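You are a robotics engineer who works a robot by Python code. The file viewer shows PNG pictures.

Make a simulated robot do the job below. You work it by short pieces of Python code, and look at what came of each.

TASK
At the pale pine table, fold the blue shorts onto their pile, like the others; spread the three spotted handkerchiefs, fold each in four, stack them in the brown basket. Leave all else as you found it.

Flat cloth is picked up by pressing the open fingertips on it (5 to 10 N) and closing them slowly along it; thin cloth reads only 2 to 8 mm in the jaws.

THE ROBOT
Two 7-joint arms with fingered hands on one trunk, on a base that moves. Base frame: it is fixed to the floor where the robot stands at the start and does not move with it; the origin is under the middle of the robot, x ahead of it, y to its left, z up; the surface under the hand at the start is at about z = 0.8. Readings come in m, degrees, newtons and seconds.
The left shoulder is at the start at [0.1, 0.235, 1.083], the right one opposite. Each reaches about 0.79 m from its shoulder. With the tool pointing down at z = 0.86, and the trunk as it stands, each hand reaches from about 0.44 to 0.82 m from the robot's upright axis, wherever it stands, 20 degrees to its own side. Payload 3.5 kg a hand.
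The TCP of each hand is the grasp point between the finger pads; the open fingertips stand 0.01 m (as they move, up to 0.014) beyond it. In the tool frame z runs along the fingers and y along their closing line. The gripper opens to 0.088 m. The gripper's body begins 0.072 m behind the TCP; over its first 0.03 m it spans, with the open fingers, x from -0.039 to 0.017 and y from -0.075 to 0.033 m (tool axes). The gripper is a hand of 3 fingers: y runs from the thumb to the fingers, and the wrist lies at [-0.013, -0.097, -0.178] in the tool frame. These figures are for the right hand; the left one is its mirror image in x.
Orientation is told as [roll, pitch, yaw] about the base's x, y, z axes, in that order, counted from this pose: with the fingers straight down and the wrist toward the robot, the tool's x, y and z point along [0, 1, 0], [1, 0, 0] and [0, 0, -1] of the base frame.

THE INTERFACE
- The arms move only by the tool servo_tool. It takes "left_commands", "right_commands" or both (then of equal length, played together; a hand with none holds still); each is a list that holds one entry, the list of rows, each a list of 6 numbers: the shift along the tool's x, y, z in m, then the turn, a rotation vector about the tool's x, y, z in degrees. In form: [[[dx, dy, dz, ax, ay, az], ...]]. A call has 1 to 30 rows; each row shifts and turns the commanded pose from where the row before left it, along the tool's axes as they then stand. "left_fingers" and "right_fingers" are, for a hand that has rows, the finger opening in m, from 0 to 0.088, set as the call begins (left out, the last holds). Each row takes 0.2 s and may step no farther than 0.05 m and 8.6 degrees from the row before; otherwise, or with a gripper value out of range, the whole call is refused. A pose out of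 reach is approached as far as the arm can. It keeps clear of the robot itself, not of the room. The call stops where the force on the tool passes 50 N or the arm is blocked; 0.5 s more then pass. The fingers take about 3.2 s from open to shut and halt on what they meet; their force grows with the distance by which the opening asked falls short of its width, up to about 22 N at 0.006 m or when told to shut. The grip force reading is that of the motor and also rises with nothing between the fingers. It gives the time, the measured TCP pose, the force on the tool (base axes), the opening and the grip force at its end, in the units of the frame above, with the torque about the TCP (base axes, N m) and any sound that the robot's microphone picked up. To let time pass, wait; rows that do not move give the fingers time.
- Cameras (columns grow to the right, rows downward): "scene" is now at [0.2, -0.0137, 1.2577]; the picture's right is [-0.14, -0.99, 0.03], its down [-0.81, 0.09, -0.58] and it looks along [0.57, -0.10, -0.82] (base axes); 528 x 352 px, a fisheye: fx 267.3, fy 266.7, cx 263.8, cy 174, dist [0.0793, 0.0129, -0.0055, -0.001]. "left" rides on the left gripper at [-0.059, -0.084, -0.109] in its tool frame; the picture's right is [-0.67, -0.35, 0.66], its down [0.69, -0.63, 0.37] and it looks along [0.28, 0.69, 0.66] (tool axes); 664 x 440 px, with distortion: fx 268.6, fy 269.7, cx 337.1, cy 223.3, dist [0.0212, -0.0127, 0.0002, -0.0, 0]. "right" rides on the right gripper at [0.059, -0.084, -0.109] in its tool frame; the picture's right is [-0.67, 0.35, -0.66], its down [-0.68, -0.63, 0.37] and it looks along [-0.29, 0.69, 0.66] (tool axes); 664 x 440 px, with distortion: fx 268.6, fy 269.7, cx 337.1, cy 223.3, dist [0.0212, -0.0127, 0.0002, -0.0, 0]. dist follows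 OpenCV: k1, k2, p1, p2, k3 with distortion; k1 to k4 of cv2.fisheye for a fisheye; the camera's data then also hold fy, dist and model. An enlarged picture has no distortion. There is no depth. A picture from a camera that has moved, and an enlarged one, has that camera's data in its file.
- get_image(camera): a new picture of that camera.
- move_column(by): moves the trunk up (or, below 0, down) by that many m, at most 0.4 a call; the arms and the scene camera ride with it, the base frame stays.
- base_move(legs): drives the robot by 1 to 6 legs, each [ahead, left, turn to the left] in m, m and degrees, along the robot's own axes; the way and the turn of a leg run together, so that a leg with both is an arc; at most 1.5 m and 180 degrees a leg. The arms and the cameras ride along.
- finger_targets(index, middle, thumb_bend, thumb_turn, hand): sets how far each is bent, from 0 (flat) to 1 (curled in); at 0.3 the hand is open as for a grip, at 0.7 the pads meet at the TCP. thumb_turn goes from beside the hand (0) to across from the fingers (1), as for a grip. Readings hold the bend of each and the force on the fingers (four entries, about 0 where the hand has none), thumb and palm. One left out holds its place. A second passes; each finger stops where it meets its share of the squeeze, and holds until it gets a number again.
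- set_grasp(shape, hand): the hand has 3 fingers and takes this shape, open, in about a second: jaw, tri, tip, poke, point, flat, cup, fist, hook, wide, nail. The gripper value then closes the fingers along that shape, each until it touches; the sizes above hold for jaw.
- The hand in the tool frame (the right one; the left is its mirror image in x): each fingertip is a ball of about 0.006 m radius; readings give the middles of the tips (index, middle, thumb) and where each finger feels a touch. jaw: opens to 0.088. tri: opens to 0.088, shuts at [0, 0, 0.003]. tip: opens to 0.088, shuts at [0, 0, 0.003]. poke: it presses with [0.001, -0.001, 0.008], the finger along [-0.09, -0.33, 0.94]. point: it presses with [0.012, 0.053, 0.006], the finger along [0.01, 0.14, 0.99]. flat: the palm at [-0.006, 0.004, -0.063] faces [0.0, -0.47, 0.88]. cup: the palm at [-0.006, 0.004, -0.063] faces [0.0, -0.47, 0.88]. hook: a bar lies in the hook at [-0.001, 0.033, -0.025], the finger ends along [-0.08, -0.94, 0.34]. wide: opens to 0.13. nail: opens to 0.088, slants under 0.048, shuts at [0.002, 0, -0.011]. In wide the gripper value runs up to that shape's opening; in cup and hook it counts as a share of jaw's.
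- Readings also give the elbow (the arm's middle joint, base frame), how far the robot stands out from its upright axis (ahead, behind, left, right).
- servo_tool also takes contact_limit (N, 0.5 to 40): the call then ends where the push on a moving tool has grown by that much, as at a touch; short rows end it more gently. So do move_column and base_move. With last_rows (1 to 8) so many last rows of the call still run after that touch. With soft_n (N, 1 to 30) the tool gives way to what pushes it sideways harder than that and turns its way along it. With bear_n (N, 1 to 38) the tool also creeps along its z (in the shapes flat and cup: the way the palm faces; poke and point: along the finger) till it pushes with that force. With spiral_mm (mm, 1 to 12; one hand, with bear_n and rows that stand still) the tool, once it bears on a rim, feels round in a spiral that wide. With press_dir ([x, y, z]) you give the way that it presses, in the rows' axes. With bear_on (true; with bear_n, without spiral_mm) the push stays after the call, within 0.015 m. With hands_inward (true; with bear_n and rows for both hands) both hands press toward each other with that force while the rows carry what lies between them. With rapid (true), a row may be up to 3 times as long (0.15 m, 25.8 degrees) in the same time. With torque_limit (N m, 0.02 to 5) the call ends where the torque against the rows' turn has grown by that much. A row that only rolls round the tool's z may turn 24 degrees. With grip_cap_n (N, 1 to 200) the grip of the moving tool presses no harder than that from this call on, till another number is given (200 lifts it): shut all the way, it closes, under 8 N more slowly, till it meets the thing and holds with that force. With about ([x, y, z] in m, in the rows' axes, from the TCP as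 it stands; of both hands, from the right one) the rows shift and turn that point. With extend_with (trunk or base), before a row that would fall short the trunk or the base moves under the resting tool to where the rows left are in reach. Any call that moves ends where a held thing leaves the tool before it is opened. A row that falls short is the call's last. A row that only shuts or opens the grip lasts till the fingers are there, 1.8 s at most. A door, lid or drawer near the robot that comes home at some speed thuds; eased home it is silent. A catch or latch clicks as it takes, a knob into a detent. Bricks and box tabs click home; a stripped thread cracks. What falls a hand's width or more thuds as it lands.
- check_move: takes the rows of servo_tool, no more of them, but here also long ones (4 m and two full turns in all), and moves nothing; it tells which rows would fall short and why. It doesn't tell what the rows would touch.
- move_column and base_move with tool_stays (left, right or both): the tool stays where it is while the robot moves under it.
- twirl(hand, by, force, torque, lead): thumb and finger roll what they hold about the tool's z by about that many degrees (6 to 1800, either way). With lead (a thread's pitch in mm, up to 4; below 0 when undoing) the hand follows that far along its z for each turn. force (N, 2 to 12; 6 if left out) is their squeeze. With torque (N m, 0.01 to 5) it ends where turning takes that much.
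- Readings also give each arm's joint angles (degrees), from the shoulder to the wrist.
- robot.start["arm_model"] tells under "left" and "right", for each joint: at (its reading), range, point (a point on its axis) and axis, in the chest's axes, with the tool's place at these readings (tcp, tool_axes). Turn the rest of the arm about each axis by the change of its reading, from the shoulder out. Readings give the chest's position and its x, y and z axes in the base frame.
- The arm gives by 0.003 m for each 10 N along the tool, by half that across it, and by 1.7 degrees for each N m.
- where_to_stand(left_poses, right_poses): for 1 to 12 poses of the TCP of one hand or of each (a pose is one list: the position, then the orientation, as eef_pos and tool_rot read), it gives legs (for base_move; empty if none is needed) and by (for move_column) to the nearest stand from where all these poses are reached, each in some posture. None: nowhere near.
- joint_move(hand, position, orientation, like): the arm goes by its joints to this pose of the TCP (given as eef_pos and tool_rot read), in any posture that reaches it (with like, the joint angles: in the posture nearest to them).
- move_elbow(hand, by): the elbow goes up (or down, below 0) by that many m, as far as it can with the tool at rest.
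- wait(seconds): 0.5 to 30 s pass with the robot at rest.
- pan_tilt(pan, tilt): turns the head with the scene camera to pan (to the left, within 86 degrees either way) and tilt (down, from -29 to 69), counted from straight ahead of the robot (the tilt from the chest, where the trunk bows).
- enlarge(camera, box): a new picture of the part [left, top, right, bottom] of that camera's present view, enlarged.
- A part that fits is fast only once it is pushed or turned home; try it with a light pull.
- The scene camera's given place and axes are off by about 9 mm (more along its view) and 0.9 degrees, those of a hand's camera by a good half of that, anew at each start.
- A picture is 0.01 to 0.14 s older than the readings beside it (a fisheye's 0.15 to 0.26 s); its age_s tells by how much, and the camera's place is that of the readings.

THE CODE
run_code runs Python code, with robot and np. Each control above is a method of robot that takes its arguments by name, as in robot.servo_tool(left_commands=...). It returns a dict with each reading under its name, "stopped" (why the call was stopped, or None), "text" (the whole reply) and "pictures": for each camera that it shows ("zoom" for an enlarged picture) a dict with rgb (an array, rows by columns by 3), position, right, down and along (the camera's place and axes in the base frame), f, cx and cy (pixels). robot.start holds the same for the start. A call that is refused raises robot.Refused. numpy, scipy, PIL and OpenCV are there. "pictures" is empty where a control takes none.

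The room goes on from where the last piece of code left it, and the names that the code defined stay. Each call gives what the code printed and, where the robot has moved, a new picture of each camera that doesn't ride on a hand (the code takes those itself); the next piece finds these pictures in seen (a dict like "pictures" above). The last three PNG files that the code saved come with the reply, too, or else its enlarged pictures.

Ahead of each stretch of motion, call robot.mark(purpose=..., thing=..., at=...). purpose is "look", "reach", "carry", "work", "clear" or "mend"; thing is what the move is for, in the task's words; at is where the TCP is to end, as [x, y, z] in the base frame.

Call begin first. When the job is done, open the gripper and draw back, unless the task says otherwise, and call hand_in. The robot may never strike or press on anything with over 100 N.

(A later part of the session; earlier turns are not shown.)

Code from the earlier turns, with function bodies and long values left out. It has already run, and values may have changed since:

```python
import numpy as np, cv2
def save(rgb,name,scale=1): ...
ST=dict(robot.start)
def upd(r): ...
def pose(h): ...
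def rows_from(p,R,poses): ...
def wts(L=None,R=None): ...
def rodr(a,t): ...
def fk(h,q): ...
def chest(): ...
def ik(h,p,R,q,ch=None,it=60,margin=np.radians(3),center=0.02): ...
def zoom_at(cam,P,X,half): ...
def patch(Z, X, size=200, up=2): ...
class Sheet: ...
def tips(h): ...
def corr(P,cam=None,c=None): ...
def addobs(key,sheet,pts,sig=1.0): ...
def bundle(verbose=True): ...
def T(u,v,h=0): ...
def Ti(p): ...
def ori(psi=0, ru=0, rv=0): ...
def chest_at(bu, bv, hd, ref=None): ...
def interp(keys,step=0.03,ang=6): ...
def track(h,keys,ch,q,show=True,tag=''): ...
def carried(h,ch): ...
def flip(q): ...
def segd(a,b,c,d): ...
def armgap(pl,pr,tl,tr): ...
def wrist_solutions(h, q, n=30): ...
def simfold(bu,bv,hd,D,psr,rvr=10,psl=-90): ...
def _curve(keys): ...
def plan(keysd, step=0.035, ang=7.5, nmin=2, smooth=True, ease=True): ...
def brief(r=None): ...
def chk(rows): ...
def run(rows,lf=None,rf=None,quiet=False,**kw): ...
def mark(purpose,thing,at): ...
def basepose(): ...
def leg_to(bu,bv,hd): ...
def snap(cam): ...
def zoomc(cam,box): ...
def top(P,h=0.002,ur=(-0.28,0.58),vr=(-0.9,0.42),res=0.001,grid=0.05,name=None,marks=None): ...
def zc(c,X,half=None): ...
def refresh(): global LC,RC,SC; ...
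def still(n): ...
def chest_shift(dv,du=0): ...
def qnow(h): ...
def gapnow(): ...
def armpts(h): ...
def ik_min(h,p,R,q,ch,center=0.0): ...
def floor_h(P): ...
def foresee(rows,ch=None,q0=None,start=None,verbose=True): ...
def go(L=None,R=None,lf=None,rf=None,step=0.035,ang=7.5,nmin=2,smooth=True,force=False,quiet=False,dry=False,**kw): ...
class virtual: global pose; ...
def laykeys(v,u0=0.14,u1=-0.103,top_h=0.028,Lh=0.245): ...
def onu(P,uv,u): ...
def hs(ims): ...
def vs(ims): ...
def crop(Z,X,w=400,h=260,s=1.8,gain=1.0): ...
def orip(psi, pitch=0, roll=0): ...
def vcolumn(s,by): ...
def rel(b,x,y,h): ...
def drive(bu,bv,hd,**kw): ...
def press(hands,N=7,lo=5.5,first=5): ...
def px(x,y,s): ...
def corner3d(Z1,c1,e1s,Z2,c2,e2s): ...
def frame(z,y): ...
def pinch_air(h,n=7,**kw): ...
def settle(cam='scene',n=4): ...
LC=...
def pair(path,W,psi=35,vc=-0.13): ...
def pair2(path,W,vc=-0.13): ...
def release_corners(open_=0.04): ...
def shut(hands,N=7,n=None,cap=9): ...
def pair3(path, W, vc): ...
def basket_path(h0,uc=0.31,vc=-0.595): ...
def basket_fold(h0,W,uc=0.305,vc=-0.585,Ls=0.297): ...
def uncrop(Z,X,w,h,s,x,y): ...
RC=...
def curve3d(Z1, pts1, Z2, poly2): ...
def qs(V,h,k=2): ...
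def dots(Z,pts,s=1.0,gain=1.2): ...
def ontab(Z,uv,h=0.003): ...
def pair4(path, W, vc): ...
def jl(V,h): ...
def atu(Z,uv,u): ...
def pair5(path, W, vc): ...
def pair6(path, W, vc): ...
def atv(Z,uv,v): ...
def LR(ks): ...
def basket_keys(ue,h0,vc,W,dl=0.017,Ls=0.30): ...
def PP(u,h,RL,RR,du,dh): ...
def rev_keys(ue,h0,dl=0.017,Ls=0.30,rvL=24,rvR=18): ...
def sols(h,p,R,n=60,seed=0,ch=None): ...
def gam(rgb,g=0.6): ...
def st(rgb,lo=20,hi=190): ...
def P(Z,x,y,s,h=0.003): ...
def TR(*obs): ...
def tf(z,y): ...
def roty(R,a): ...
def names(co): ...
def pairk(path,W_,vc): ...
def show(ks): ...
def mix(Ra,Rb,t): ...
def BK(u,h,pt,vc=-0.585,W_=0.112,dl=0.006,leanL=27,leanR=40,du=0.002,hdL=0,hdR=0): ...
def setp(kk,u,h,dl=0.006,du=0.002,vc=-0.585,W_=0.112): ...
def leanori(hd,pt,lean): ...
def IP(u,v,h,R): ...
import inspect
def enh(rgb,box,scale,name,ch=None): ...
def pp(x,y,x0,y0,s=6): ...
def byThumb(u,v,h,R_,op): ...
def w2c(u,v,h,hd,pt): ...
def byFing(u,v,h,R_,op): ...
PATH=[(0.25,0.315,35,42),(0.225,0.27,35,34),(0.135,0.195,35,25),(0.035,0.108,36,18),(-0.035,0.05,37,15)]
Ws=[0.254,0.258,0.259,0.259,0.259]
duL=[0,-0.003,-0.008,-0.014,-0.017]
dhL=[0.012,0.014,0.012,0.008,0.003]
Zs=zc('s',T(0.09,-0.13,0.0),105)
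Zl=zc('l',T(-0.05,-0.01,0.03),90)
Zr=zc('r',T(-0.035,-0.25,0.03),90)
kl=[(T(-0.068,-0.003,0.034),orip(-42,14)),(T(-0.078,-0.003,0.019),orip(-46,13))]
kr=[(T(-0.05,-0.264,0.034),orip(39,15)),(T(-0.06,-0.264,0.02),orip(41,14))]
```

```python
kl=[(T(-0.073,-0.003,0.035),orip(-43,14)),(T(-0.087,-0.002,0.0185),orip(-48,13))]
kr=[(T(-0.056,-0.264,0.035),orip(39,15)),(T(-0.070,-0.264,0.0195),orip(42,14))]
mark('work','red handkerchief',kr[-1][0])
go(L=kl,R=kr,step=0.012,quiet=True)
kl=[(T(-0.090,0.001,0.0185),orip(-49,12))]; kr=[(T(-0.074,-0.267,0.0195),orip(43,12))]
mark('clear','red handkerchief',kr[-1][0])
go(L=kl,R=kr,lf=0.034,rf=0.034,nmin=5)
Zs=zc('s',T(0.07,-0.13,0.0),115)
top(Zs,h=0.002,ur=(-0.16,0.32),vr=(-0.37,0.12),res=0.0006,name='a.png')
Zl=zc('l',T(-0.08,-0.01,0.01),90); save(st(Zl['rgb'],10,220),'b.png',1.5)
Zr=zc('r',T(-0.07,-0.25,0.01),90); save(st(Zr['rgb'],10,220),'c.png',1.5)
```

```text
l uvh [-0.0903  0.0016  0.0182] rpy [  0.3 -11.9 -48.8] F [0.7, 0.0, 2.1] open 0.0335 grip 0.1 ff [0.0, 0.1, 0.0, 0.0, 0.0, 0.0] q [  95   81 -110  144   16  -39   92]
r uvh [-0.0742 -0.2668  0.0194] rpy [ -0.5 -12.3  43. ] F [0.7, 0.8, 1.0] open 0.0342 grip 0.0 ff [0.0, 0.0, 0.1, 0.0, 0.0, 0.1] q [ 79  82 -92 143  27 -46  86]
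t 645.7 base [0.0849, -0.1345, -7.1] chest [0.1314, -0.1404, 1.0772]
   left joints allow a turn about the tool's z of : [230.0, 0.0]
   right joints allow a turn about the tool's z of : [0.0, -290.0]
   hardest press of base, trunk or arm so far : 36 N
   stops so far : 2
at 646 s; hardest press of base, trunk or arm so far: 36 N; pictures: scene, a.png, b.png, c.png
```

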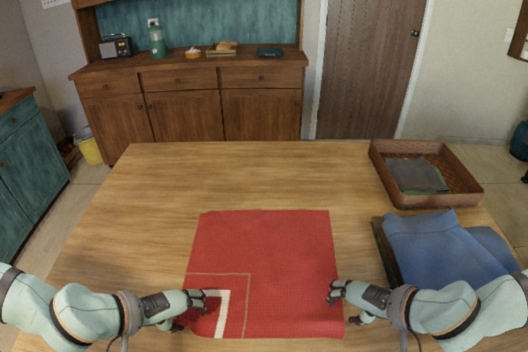

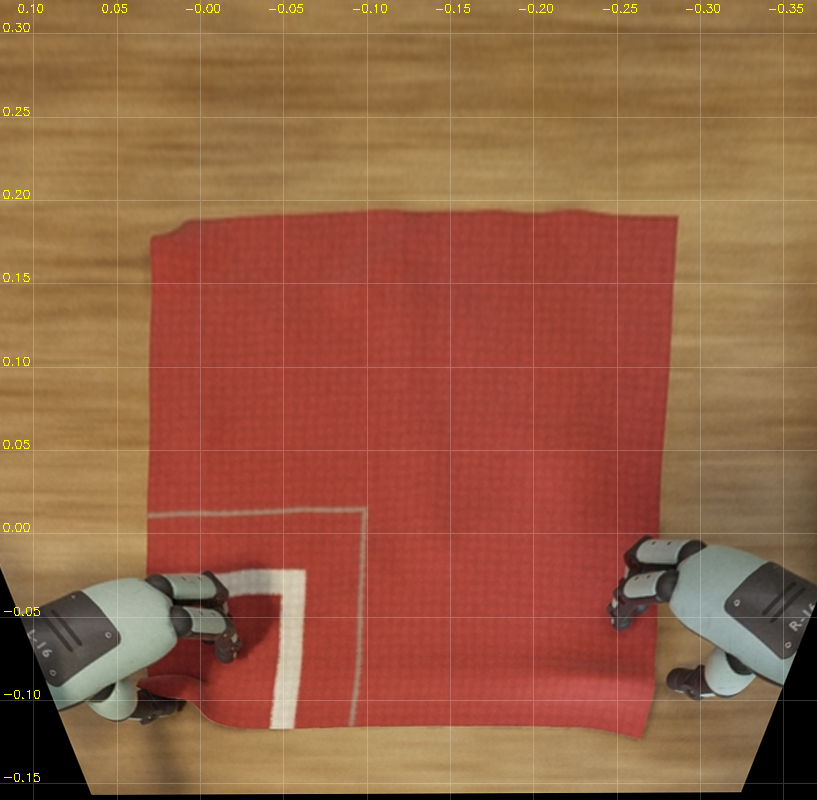

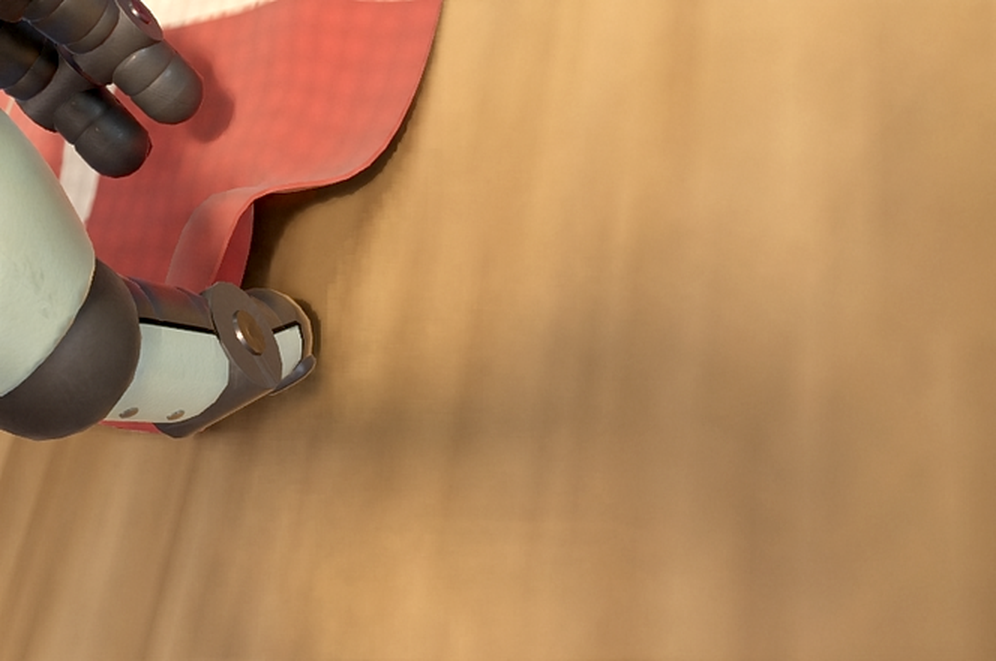

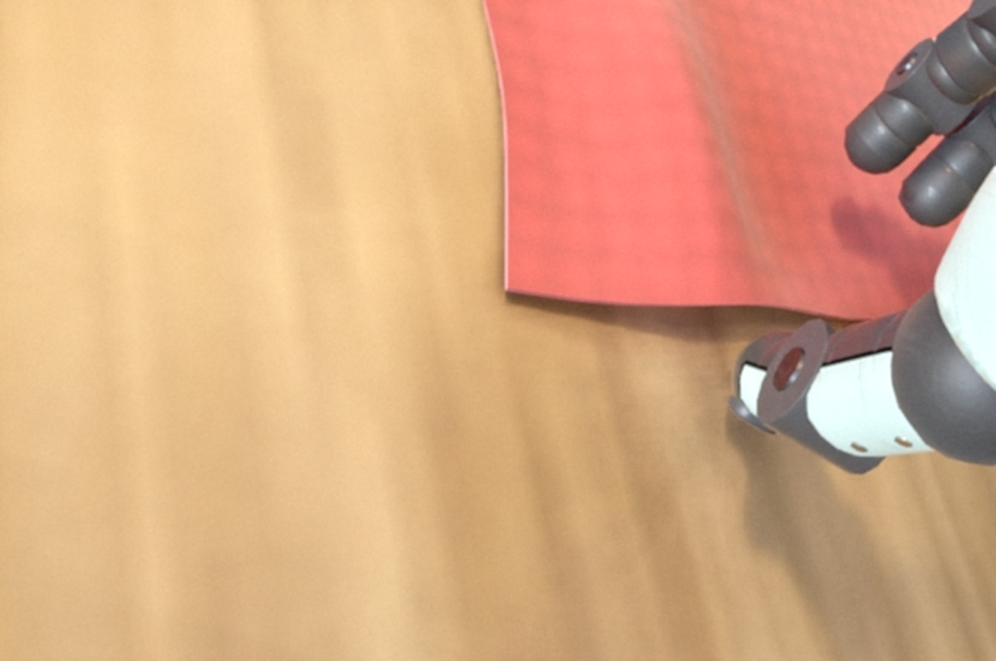

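```python
kl=[(T(-0.102,0.024,0.0165),orip(-55,5)),(T(-0.113,0.047,0.0165),orip(-60,1)),(T(-0.085,0.045,0.055),orip(-45,1)),(T(-0.015,0.02,0.07),orip(-20,0)),(T(0.03,0.008,0.05),orip(-6,-1))]
kr=[(T(-0.074,-0.272,0.03),orip(41,11)),(T(-0.066,-0.274,0.045),orip(38,9)),(T(-0.045,-0.27,0.062),orip(30,6)),(T(0.0,-0.26,0.068),orip(16,2)),(T(0.03,-0.253,0.05),orip(6,-1))]
go(L=kl,R=kr,dry=True,step=0.025)
```

```text
foresee {'left': {'arm': 0.173, 'cam': 0.109, 'err': np.float64(0.003), 'q': [130, 54, -132, 122, 61, -49, 124], 'elb': [-0.14, 0.21, 0.44]}, 'right': {'arm': 0.112, 'cam': 0.109, 'err': np.float64(0.005), 'q': [140, 42, -144, 121, 54, -38, 137], 'elb': [-0.14, -0.41, 0.47]}} gap 0.117
13 rows: every row is in reach
at 646 s; hardest press of base, trunk or arm so far: 36 N; pictures: scene
```

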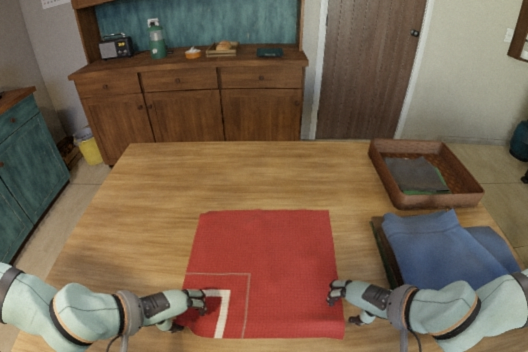

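```python
mark('clear','red handkerchief',kl[2][0])
go(L=kl[:3],R=kr[:3],step=0.02,quiet=True)
mark('reach','red handkerchief',kl[-1][0])
go(L=kl[3:],R=kr[3:],lf=0.04,rf=0.04,step=0.028)
refresh()
Zs=zc('s',T(0.05,-0.125,0.0),120)
top(Zs,h=0.002,ur=(-0.16,0.26),vr=(-0.37,0.12),res=0.0006,name='a.png')
save(st(LC['rgb'],5,200),'b.png',1.5); save(st(RC['rgb'],5,200),'c.png',1.5)
```

```text
l uvh [0.0296 0.0077 0.051 ] rpy [-0.2  0.9 -5.9] F [-1.6, 1.6, 1.6] open 0.0395 grip 0.1 ff [0.0, 0.1, 0.1, 0.1, 0.0, 0.1] q [ 118   62 -116  124   66  -62  117]
r uvh [ 0.0299 -0.2537  0.05  ] rpy [-0.1  0.9  5.8] F [-2.3, 0.4, 0.2] open 0.0395 grip 0.0 ff [0.0, 0.0, 0.1, 0.1, 0.1, 0.0] q [ 112   61 -107  123   69  -69  116]
t 650.3 base [0.0849, -0.1345, -7.1] chest [0.1321, -0.1404, 1.0776]
   left joints allow a turn about the tool's z of : [40.0, -100.0]
   right joints allow a turn about the tool's z of : [100.0, -40.0]
   hardest press of base, trunk or arm so far : 36 N
   stops so far : 2
at 650 s; hardest press of base, trunk or arm so far: 36 N; pictures: scene, a.png, b.png, c.png
```

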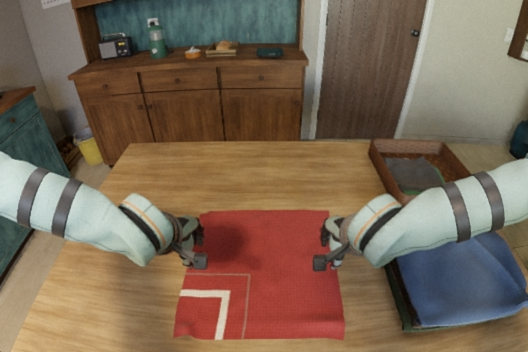

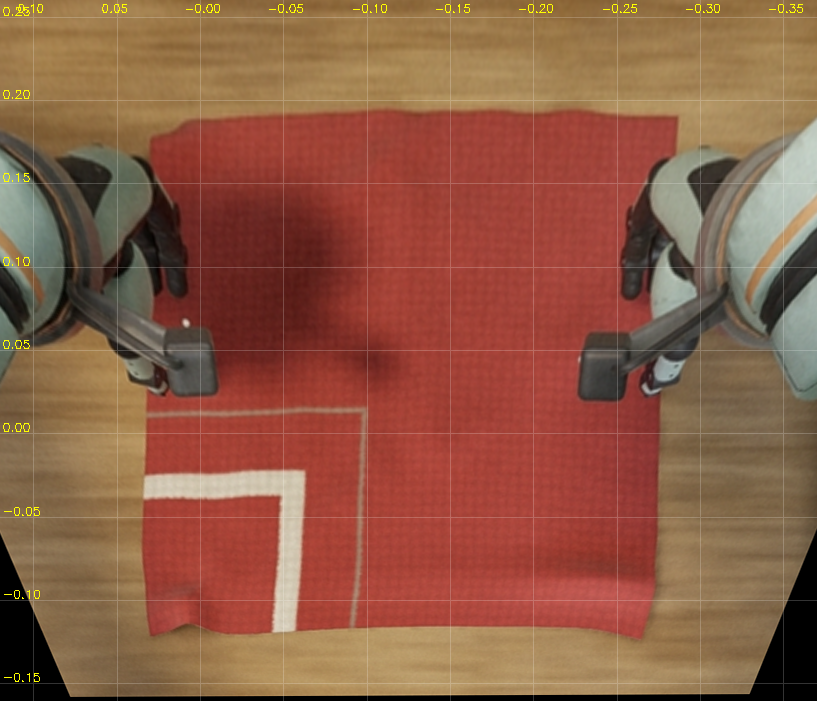

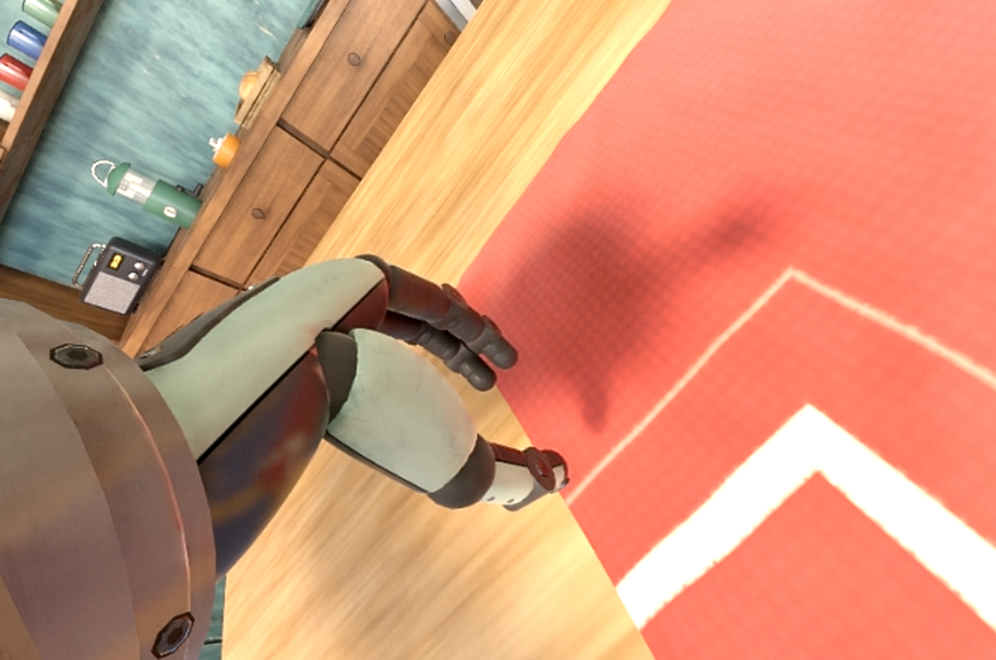

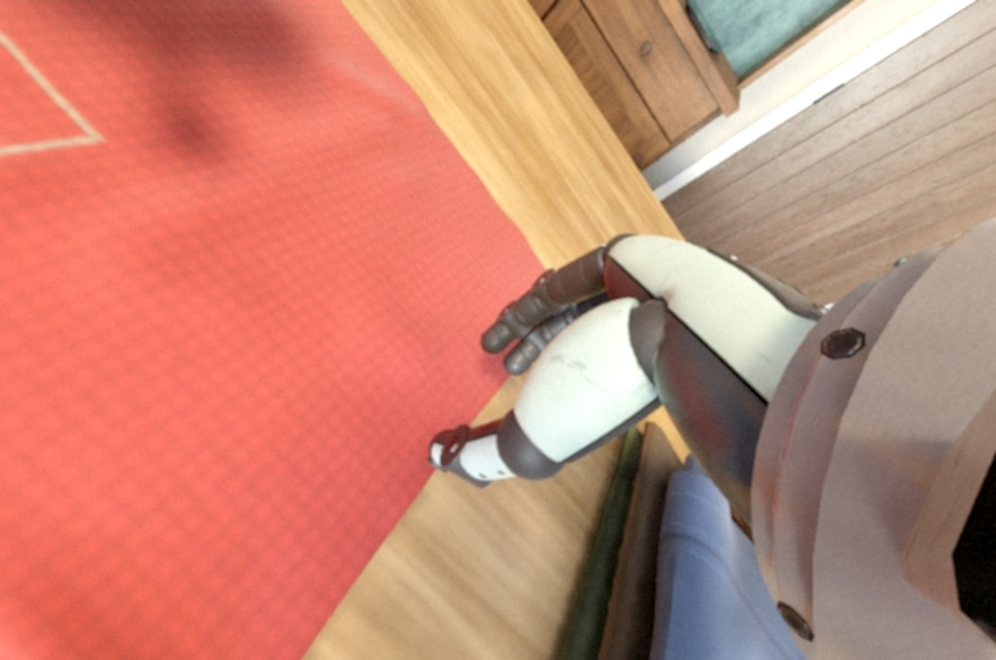

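```python
kl=[(T(0.0335,0.006,0.0145),orip(-4,-1))]; kr=[(T(0.036,-0.253,0.0145),orip(4,-1))]
mark('reach','red handkerchief',kl[-1][0])
go(L=kl,R=kr,step=0.015,quiet=True)
press(('left','right'),7)
shut(('left','right'),7,cap=9)
Zl=zc('l',T(0.034,0.005,0.012),80); save(st(Zl['rgb'],10,220),'b.png',1.5)
Zr=zc('r',T(0.036,-0.252,0.012),80); save(st(Zr['rgb'],10,220),'c.png',1.5)
```

```text
pressed [('left', 8.1, 0.0114), ('right', 5.6, 0.0116)]
left grip 9.6 F [-1.6, 1.9, 6.8] tip gap 0.0043 [0.0067 0.0095] [[-0.0041, 0.0009, 0.0026], [0.0093, 0.0002, 0.0027], [0.0007, -0.0037, 0.0031]] None
right grip 9.0 F [0.8, 0.5, 6.7] tip gap 0.0106 [0.0143 0.0135] [[0.0083, 0.0012, 0.0037], [-0.0093, 0.0021, 0.0042], [-0.0017, -0.009, 0.0046]] None
at 657 s; hardest press of base, trunk or arm so far: 36 N; pictures: scene, b.png, c.png
```

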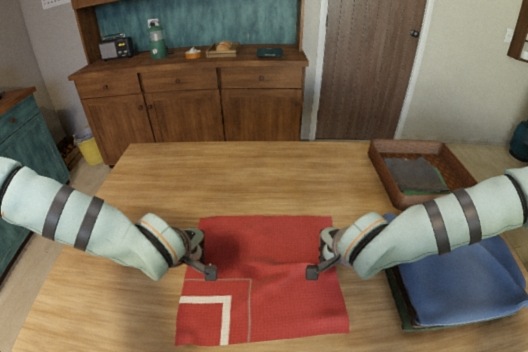

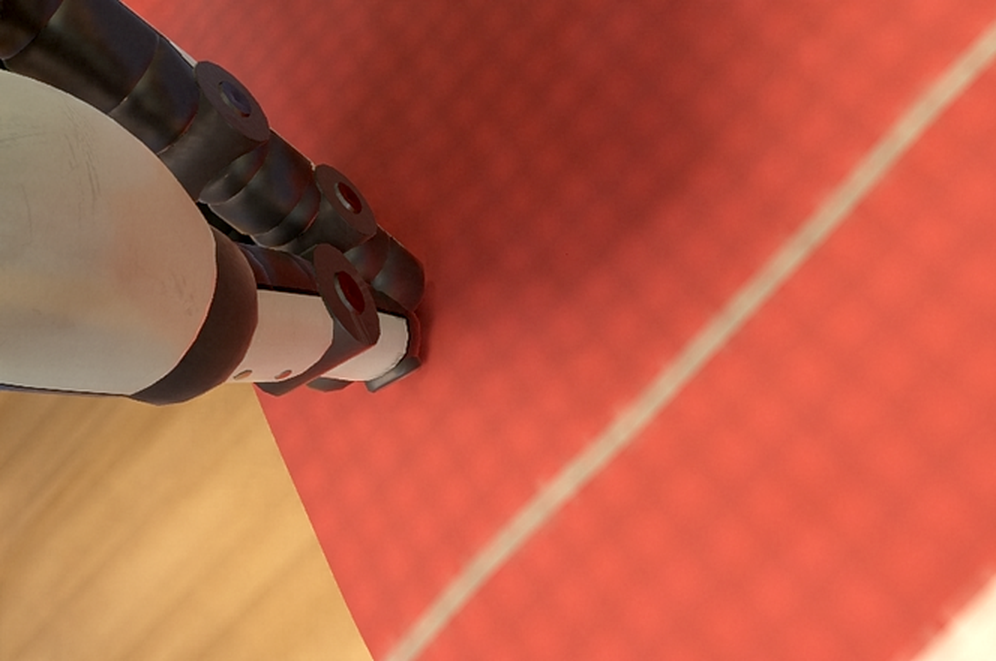

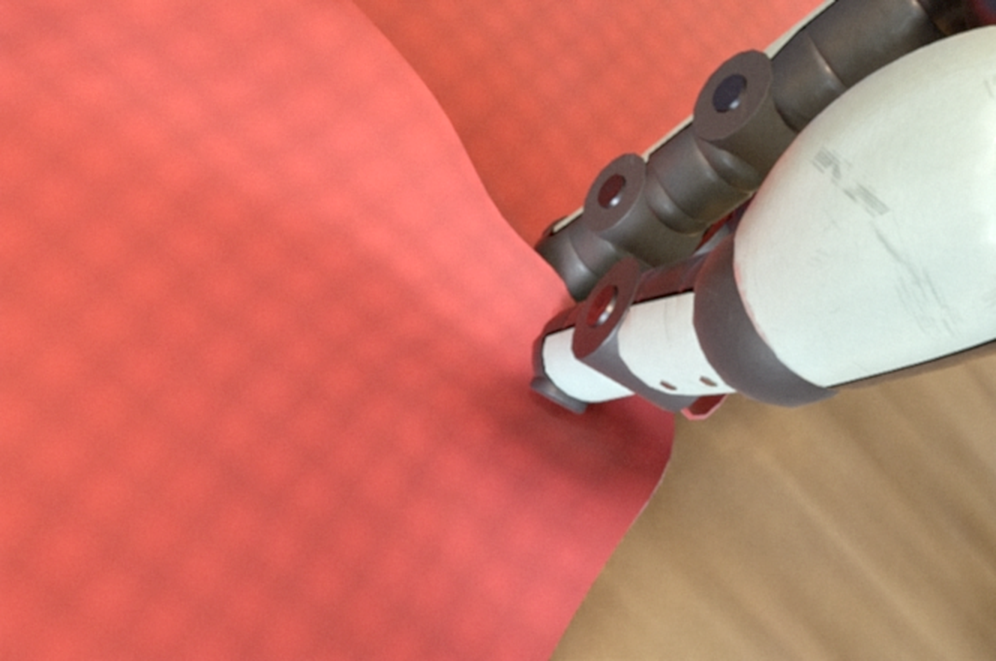

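```python
Zs=zc('s',T(0.03,-0.125,0.0),125)
top(Zs,h=0.002,ur=(-0.18,0.24),vr=(-0.37,0.12),res=0.0006,name='a.png')
brief()
print(np.round([Ti(t) for t in tips('left')],4)); print(np.round([Ti(t) for t in tips('right')],4))
```

```text
l uvh [0.0332 0.006  0.0115] rpy [ 0.3  1.  -4. ] F [-1.6, 1.9, 6.8] open 0.0 grip 9.6 ff [0.0, 0.0, 0.1, 0.0, 0.1, 0.0] q [ 113   57 -117  120   61  -63  123]
r uvh [ 0.0353 -0.2525  0.0124] rpy [-0.2  0.9  4.2] F [0.8, 0.5, 6.7] open 0.0 grip 9.0 ff [0.1, 0.0, 0.0, 0.1, 0.0, 0.1] q [ 106   57 -108  119   64  -69  120]
t 657.3 base [0.0849, -0.1345, -7.1] chest [0.1306, -0.1402, 1.0776]
[[0.0338 0.0018 0.0089]
 [0.034  0.0153 0.0088]
 [0.0295 0.007  0.0085]]
[[ 0.0358 -0.2441  0.0087]
 [ 0.038  -0.2616  0.0082]
 [ 0.0264 -0.2549  0.0079]]
at 657 s; hardest press of base, trunk or arm so far: 36 N; pictures: a.png
```

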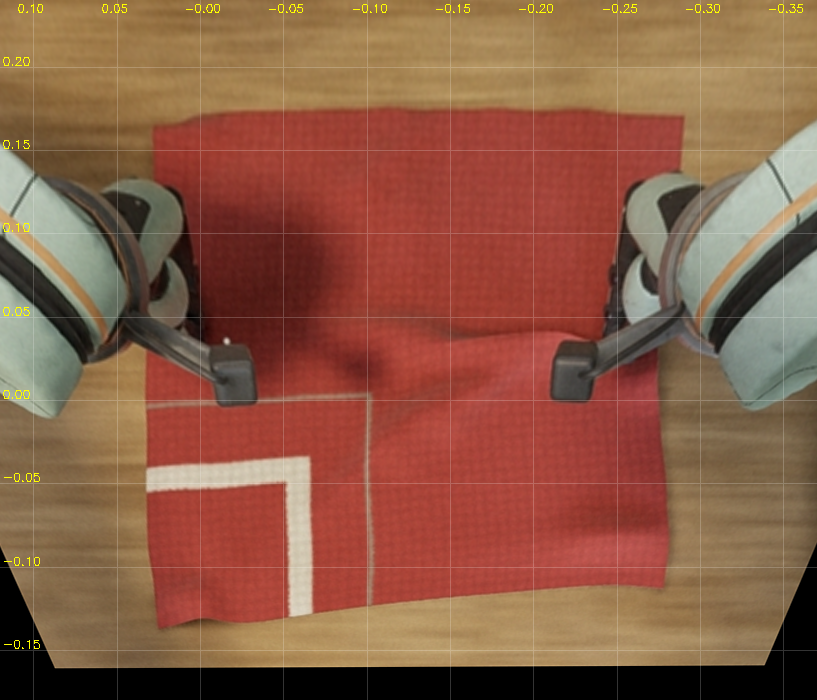

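```python
mark('mend','red handkerchief',T(0.017,0.006,0.0145))
go(L=[(T(0.03,0.006,0.022),orip(-4,-0.6))],nmin=1,quiet=True)
go(L=[(T(0.018,0.006,0.022),orip(-4,0.1))],lf=0.04,nmin=6,quiet=True)
go(L=[(T(0.017,0.006,0.0145),orip(-4,0.1))],nmin=1,quiet=True)
press(('left',),7)
print(ST['left_finger_forces'] if 'left_finger_forces' in ST else [k for k in ST if k.startswith('left')])
brief(); print(np.round([Ti(t) for t in tips('left')],4))
```

```text
pressed [('left', 6.7, 0.0114)]
['left_eef_pos', 'left_tool_rot', 'left_ft_force', 'left_moment', 'left_opening', 'left_grip_force', 'left_shape', 'left_bend', 'left_finger forces', 'left_fingertips', 'left_joint angles', 'left_elbow', "left joints allow a turn about the tool's z of", 'left_mean force', 'left_touch']
l uvh [0.0169 0.0051 0.0114] rpy [-0.2 -0.  -3.9] F [0.1, 2.5, 6.7] open 0.0391 grip 0.1 ff [0.1, 0.0, 0.1, 0.0, 0.1, 0.1] q [ 112   58 -116  124   58  -66  127]
r uvh [ 0.0355 -0.2523  0.0124] rpy [-0.2  0.9  4.2] F [-0.1, -0.7, 8.5] open 0.0 grip 8.5 ff [0.0, 0.0, 0.0, 0.1, 0.1, 0.1] q [ 106   57 -108  119   64  -69  120]
t 663.3 base [0.0849, -0.1345, -7.1] chest [0.1304, -0.1402, 1.0776]
[[ 0.0424 -0.0024  0.0081]
 [ 0.0432  0.0127  0.0089]
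 [-0.0092  0.0081  0.0087]]
at 663 s; hardest press of base, trunk or arm so far: 36 N; pictures: scene
```

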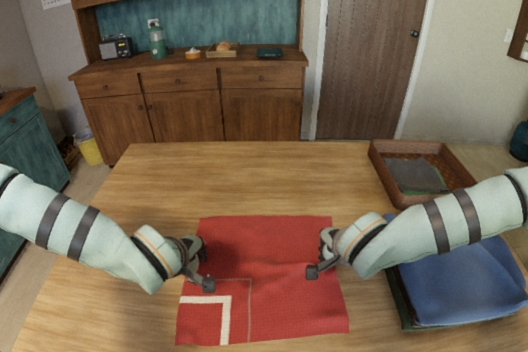

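```python
print(ST['left_touch'],ST['left_finger forces'],ST['left_moment'],ST['left_bend'])
print(ST.get('right_touch'),ST['right_finger forces'])
Zl=zc('l',T(0.017,0.005,0.008),90); save(st(Zl['rgb'],10,200),'b.png',1.5)
```

```text
[None, None, [-0.0042, -0.0169, 0.0105]] [0.1, 0.0, 0.1, 0.0, 0.1, 0.1] [-0.16, 0.24, 0.2] [0.52, 0.52, 0.54, 1.0]
[None, None, [0.0039, -0.024, 0.0094]] [0.0, 0.0, 0.0, 0.1, 0.1, 0.1]
at 663 s; hardest press of base, trunk or arm so far: 36 N; pictures: b.png
```

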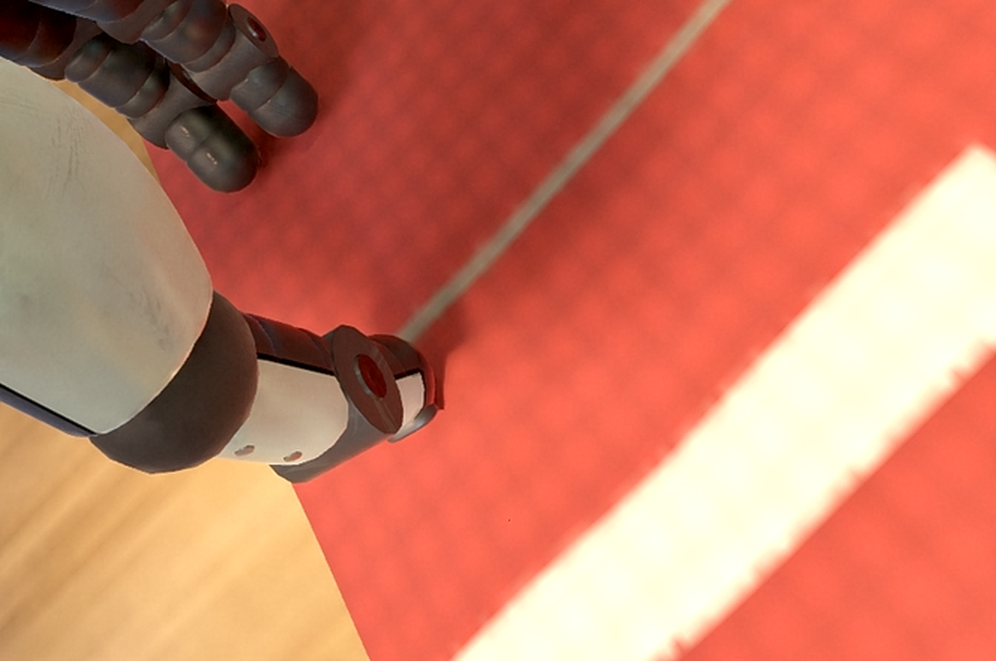

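```python
shut(('left',),7,cap=9)
Zl=zc('l',T(0.017,0.005,0.012),80); save(st(Zl['rgb'],10,220),'b.png',1.5)
Zs=zc('s',T(0.03,-0.125,0.0),125)
top(Zs,h=0.002,ur=(-0.18,0.24),vr=(-0.37,0.12),res=0.0006,name='a.png')
```

```text
left grip 9.2 F [0.4, 1.1, 8.5] tip gap 0.0051 [0.009  0.0102] [[-0.0059, 0.0, 0.003], [0.009, -0.0001, 0.0029], [0.0007, -0.0051, -0.0003]] None
at 668 s; hardest press of base, trunk or arm so far: 36 N; pictures: scene, b.png, a.png
```

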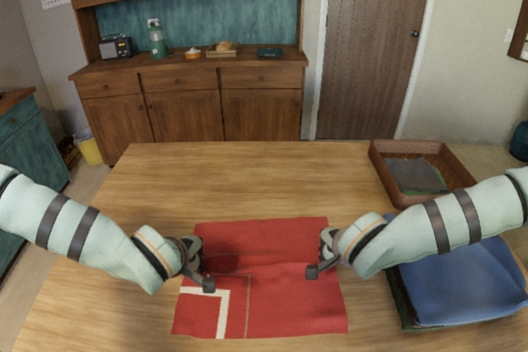

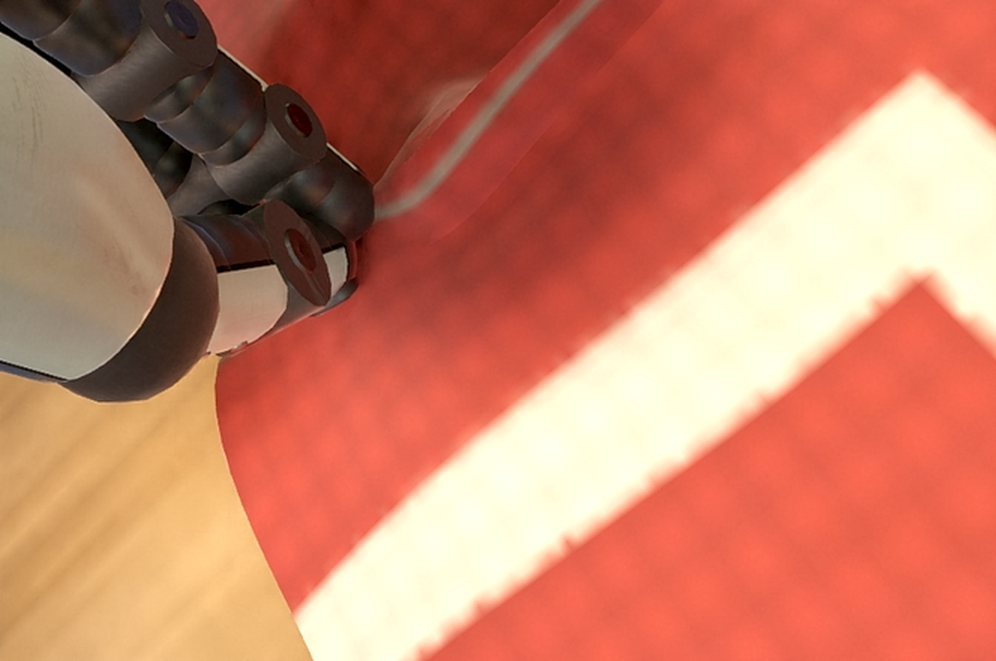

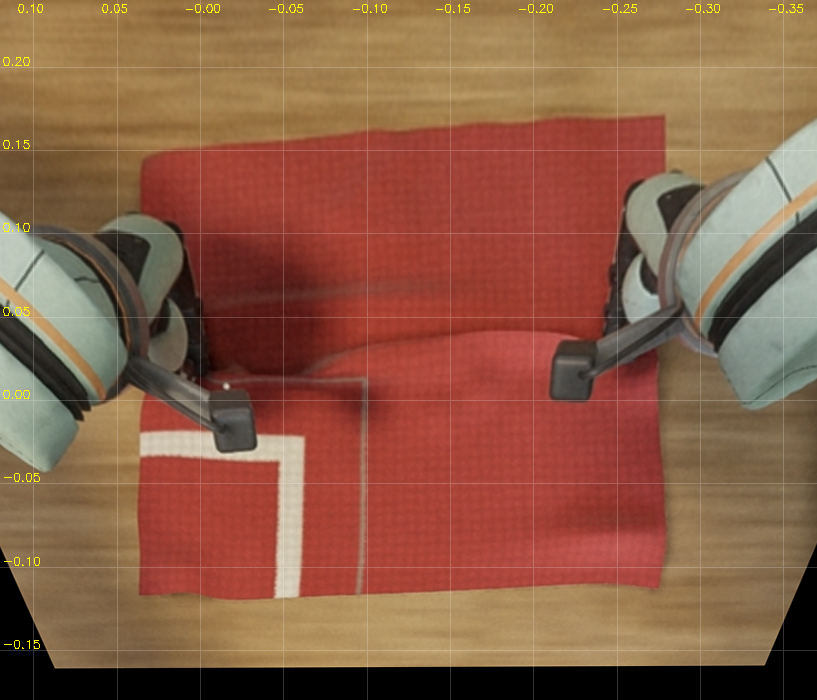

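```python
kl=[(T(0.03,0.006,0.04),orip(-3.5,1)),(T(0.05,0.006,0.075),orip(-3,3))]
kr=[(T(0.043,-0.253,0.04),orip(3.5,1)),(T(0.058,-0.254,0.075),orip(3,3))]
mark('work','red handkerchief',T(0.185,0.006,0.178))
go(L=kl,R=kr,step=0.018,quiet=True)
for h_ in ('left','right'):
    t_=tips(h_); print(h_,np.linalg.norm(t_[:2]-t_[2],axis=1))
refresh()
save(st(LC['rgb'],5,200),'b.png',1.5); save(st(RC['rgb'],5,200),'c.png',1.5)
```

```text
left [0.0086 0.0117]
right [0.0123 0.0135]
at 669 s; hardest press of base, trunk or arm so far: 36 N; pictures: scene, b.png, c.png
```

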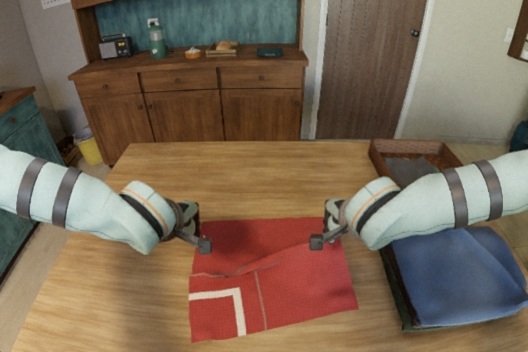

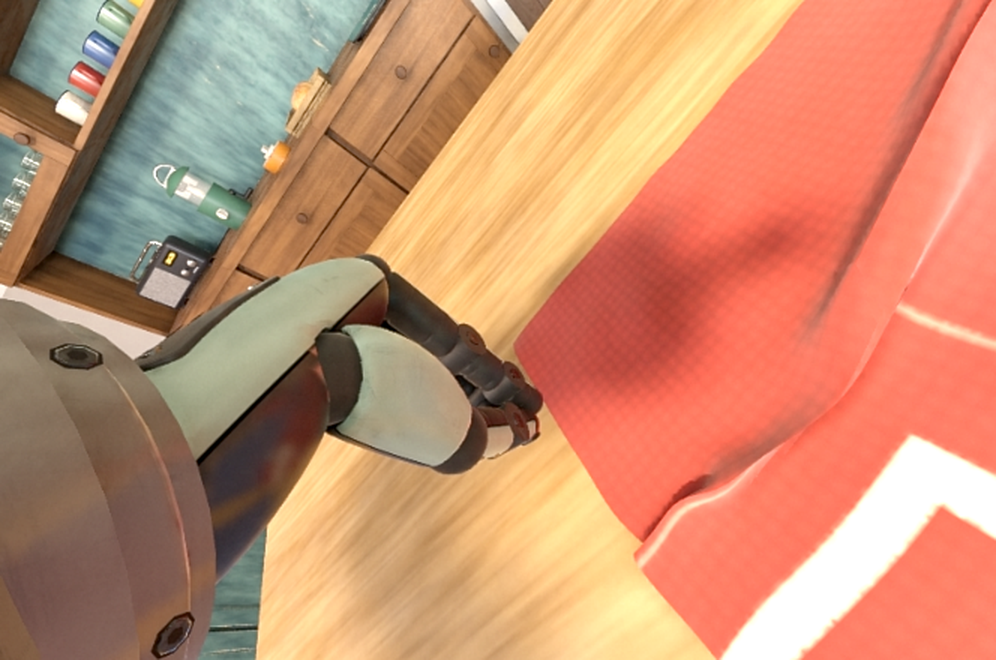

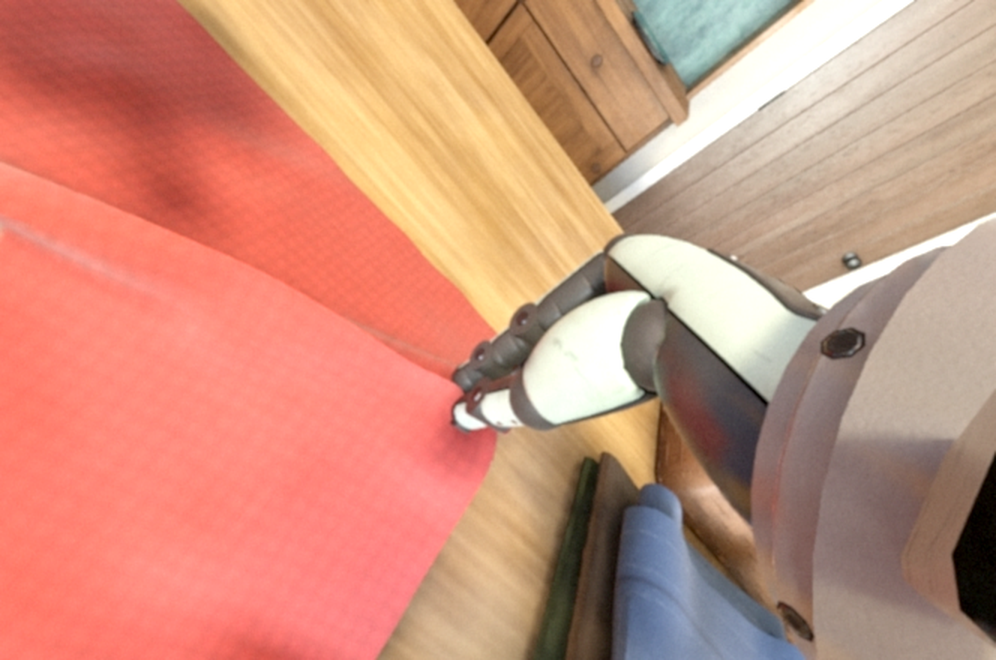

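```python
Zs=zc('s',T(0.02,-0.06,0.0),95)
top(Zs,h=0.002,ur=(-0.16,0.2),vr=(-0.2,0.08),res=0.0004,name='a.png')
Zl=zc('l',T(0.012,-0.01,0.005),55); save(st(Zl['rgb'],40,220),'b.png',2)
Zs2=zc('s',T(0.012,-0.01,0.005),28); save(st(Zs2['rgb'],20,190),'c.png',2)
```

```text
at 669 s; hardest press of base, trunk or arm so far: 36 N; pictures: a.png, b.png, c.png
```

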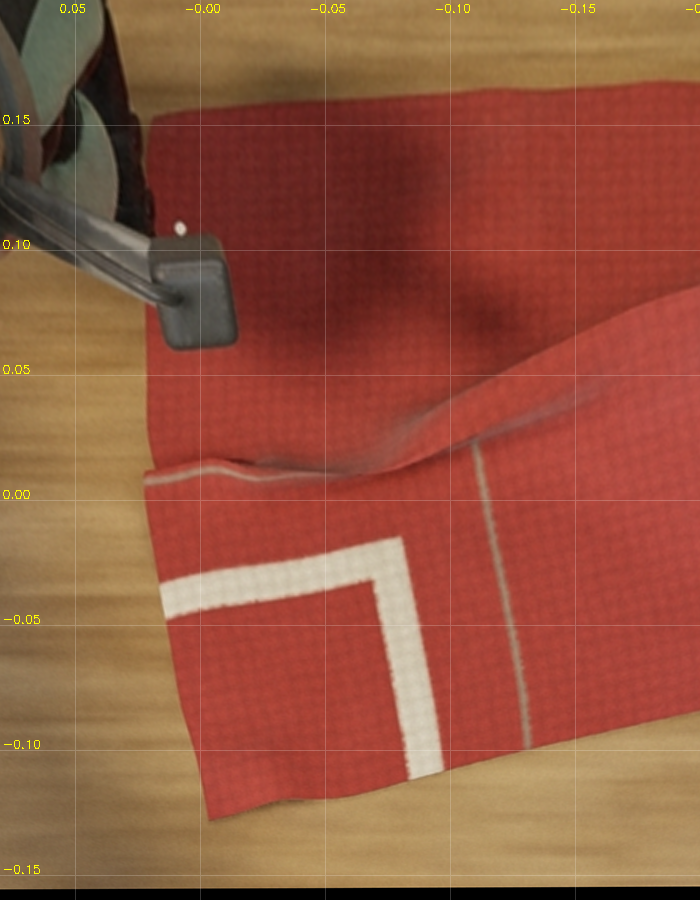

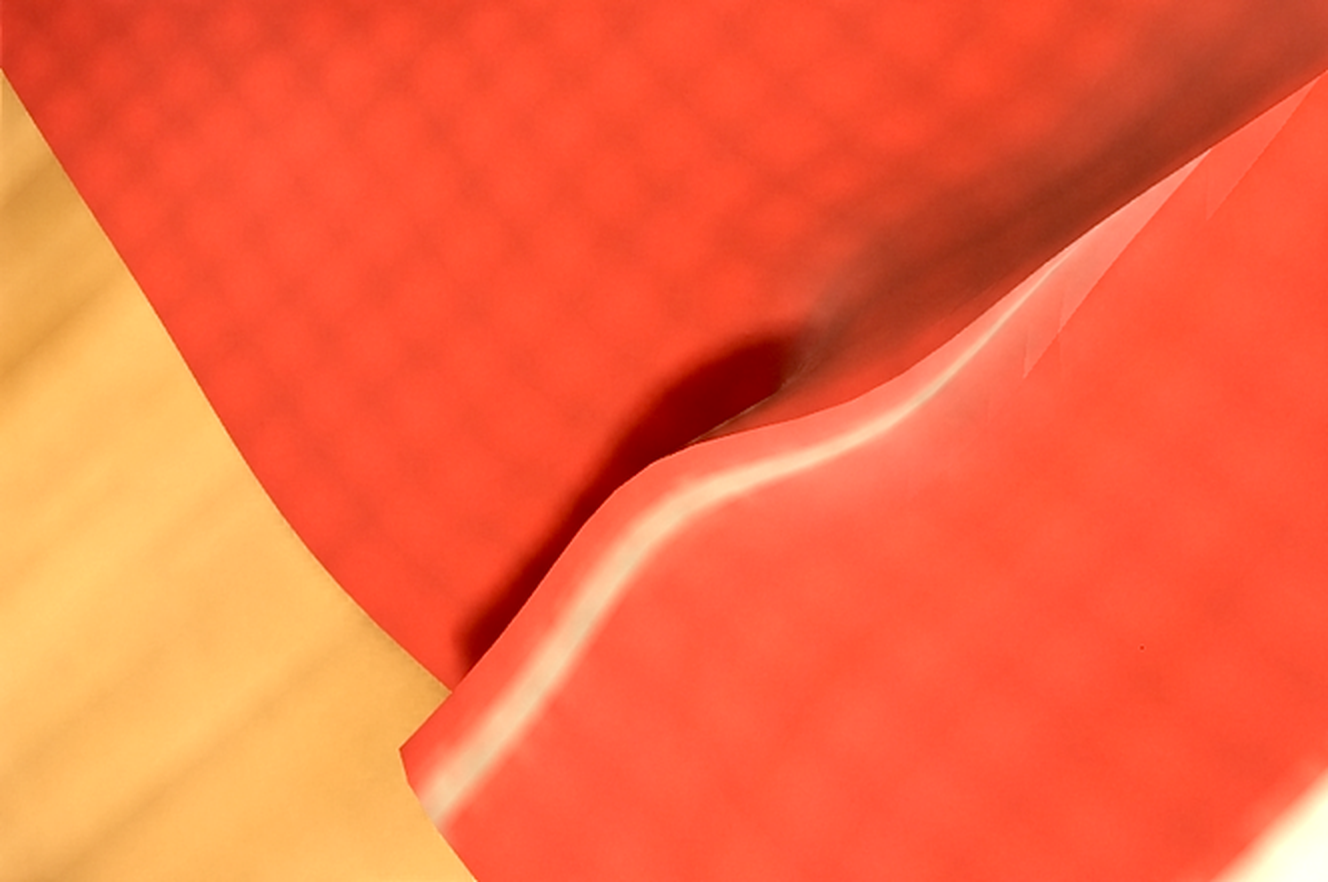

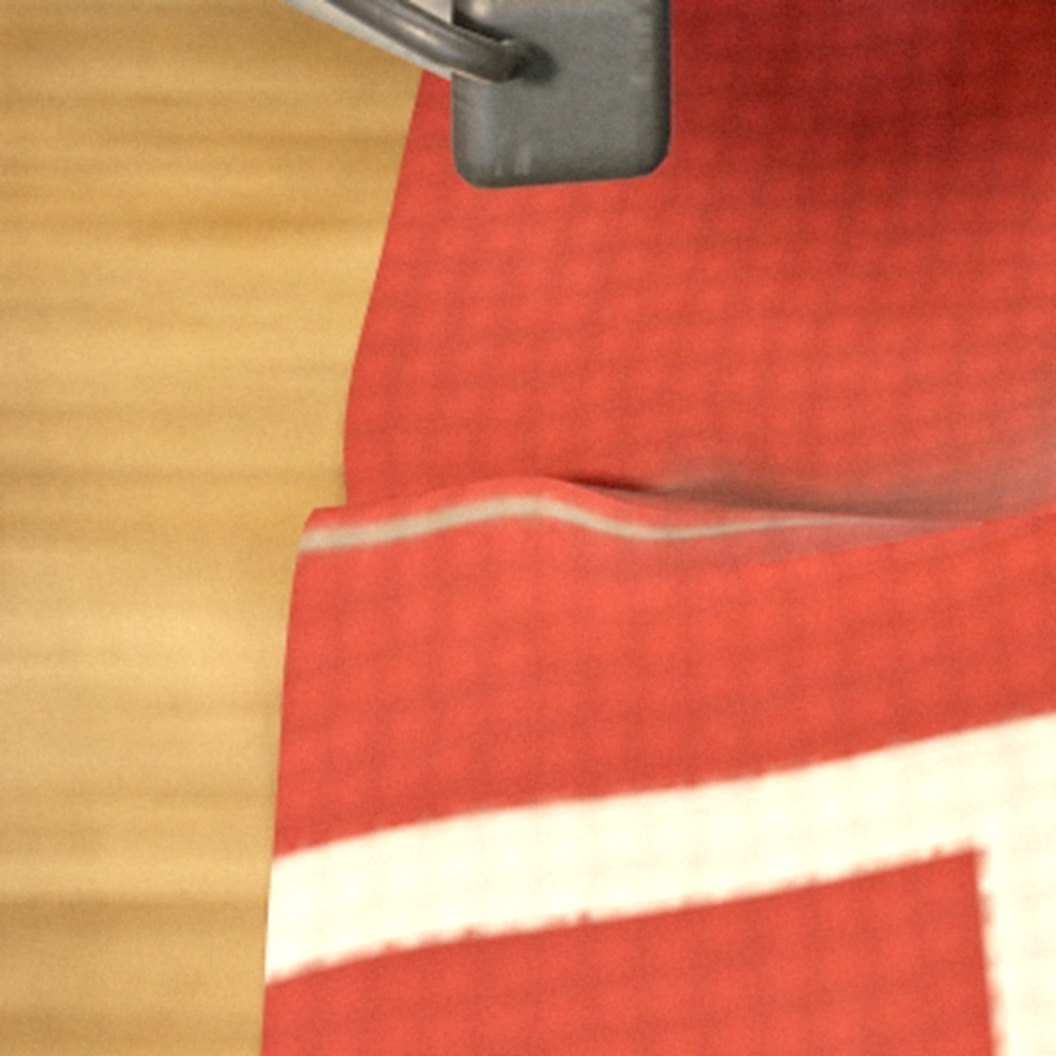

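```python
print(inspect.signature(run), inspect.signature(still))
print(TR((Zl,px(400,748,2)),(Zs2,px(315,508,2))))
mark('mend','red handkerchief',T(0.005,-0.004,0.0145))
go(L=[(T(0.022,0.0,0.045),orip(-1,1)),(T(0.005,-0.004,0.024),orip(0,-0.2)),(T(0.005,-0.004,0.0145),orip(0,-0.2))],lf=0.034,step=0.012,quiet=True)
press(('left',),5,lo=3.5,first=4)
r=robot.servo_tool(left_commands=[[[0]*6]*7],left_fingers=0.07,bear_n=5)
ST.update({k:v for k,v in r.items() if k not in('pictures','text')})
brief(); print(np.round([Ti(t) for t in tips('left')],4))
Zs=zc('s',T(0.02,-0.06,0.0),95)
top(Zs,h=0.002,ur=(-0.16,0.2),vr=(-0.2,0.08),res=0.0004,name='a.png')
Zl=zc('l',T(0.005,-0.01,0.005),110); save(st(Zl['rgb'],20,220),'b.png',1.5)
```

```text
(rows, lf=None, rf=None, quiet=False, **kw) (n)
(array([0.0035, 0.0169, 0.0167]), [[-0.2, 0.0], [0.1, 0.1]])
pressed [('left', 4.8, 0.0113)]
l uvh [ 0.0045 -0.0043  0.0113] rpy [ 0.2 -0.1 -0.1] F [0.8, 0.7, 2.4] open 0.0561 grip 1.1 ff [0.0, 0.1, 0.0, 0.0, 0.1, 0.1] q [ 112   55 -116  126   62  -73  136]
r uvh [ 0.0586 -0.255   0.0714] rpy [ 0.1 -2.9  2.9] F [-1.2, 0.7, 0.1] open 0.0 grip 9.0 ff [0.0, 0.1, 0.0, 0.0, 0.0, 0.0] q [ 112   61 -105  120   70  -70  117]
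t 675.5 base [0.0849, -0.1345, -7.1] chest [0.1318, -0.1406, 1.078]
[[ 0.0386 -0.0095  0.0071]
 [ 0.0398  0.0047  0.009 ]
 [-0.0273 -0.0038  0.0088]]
at 676 s; hardest press of base, trunk or arm so far: 36 N; pictures: scene, a.png, b.png
```

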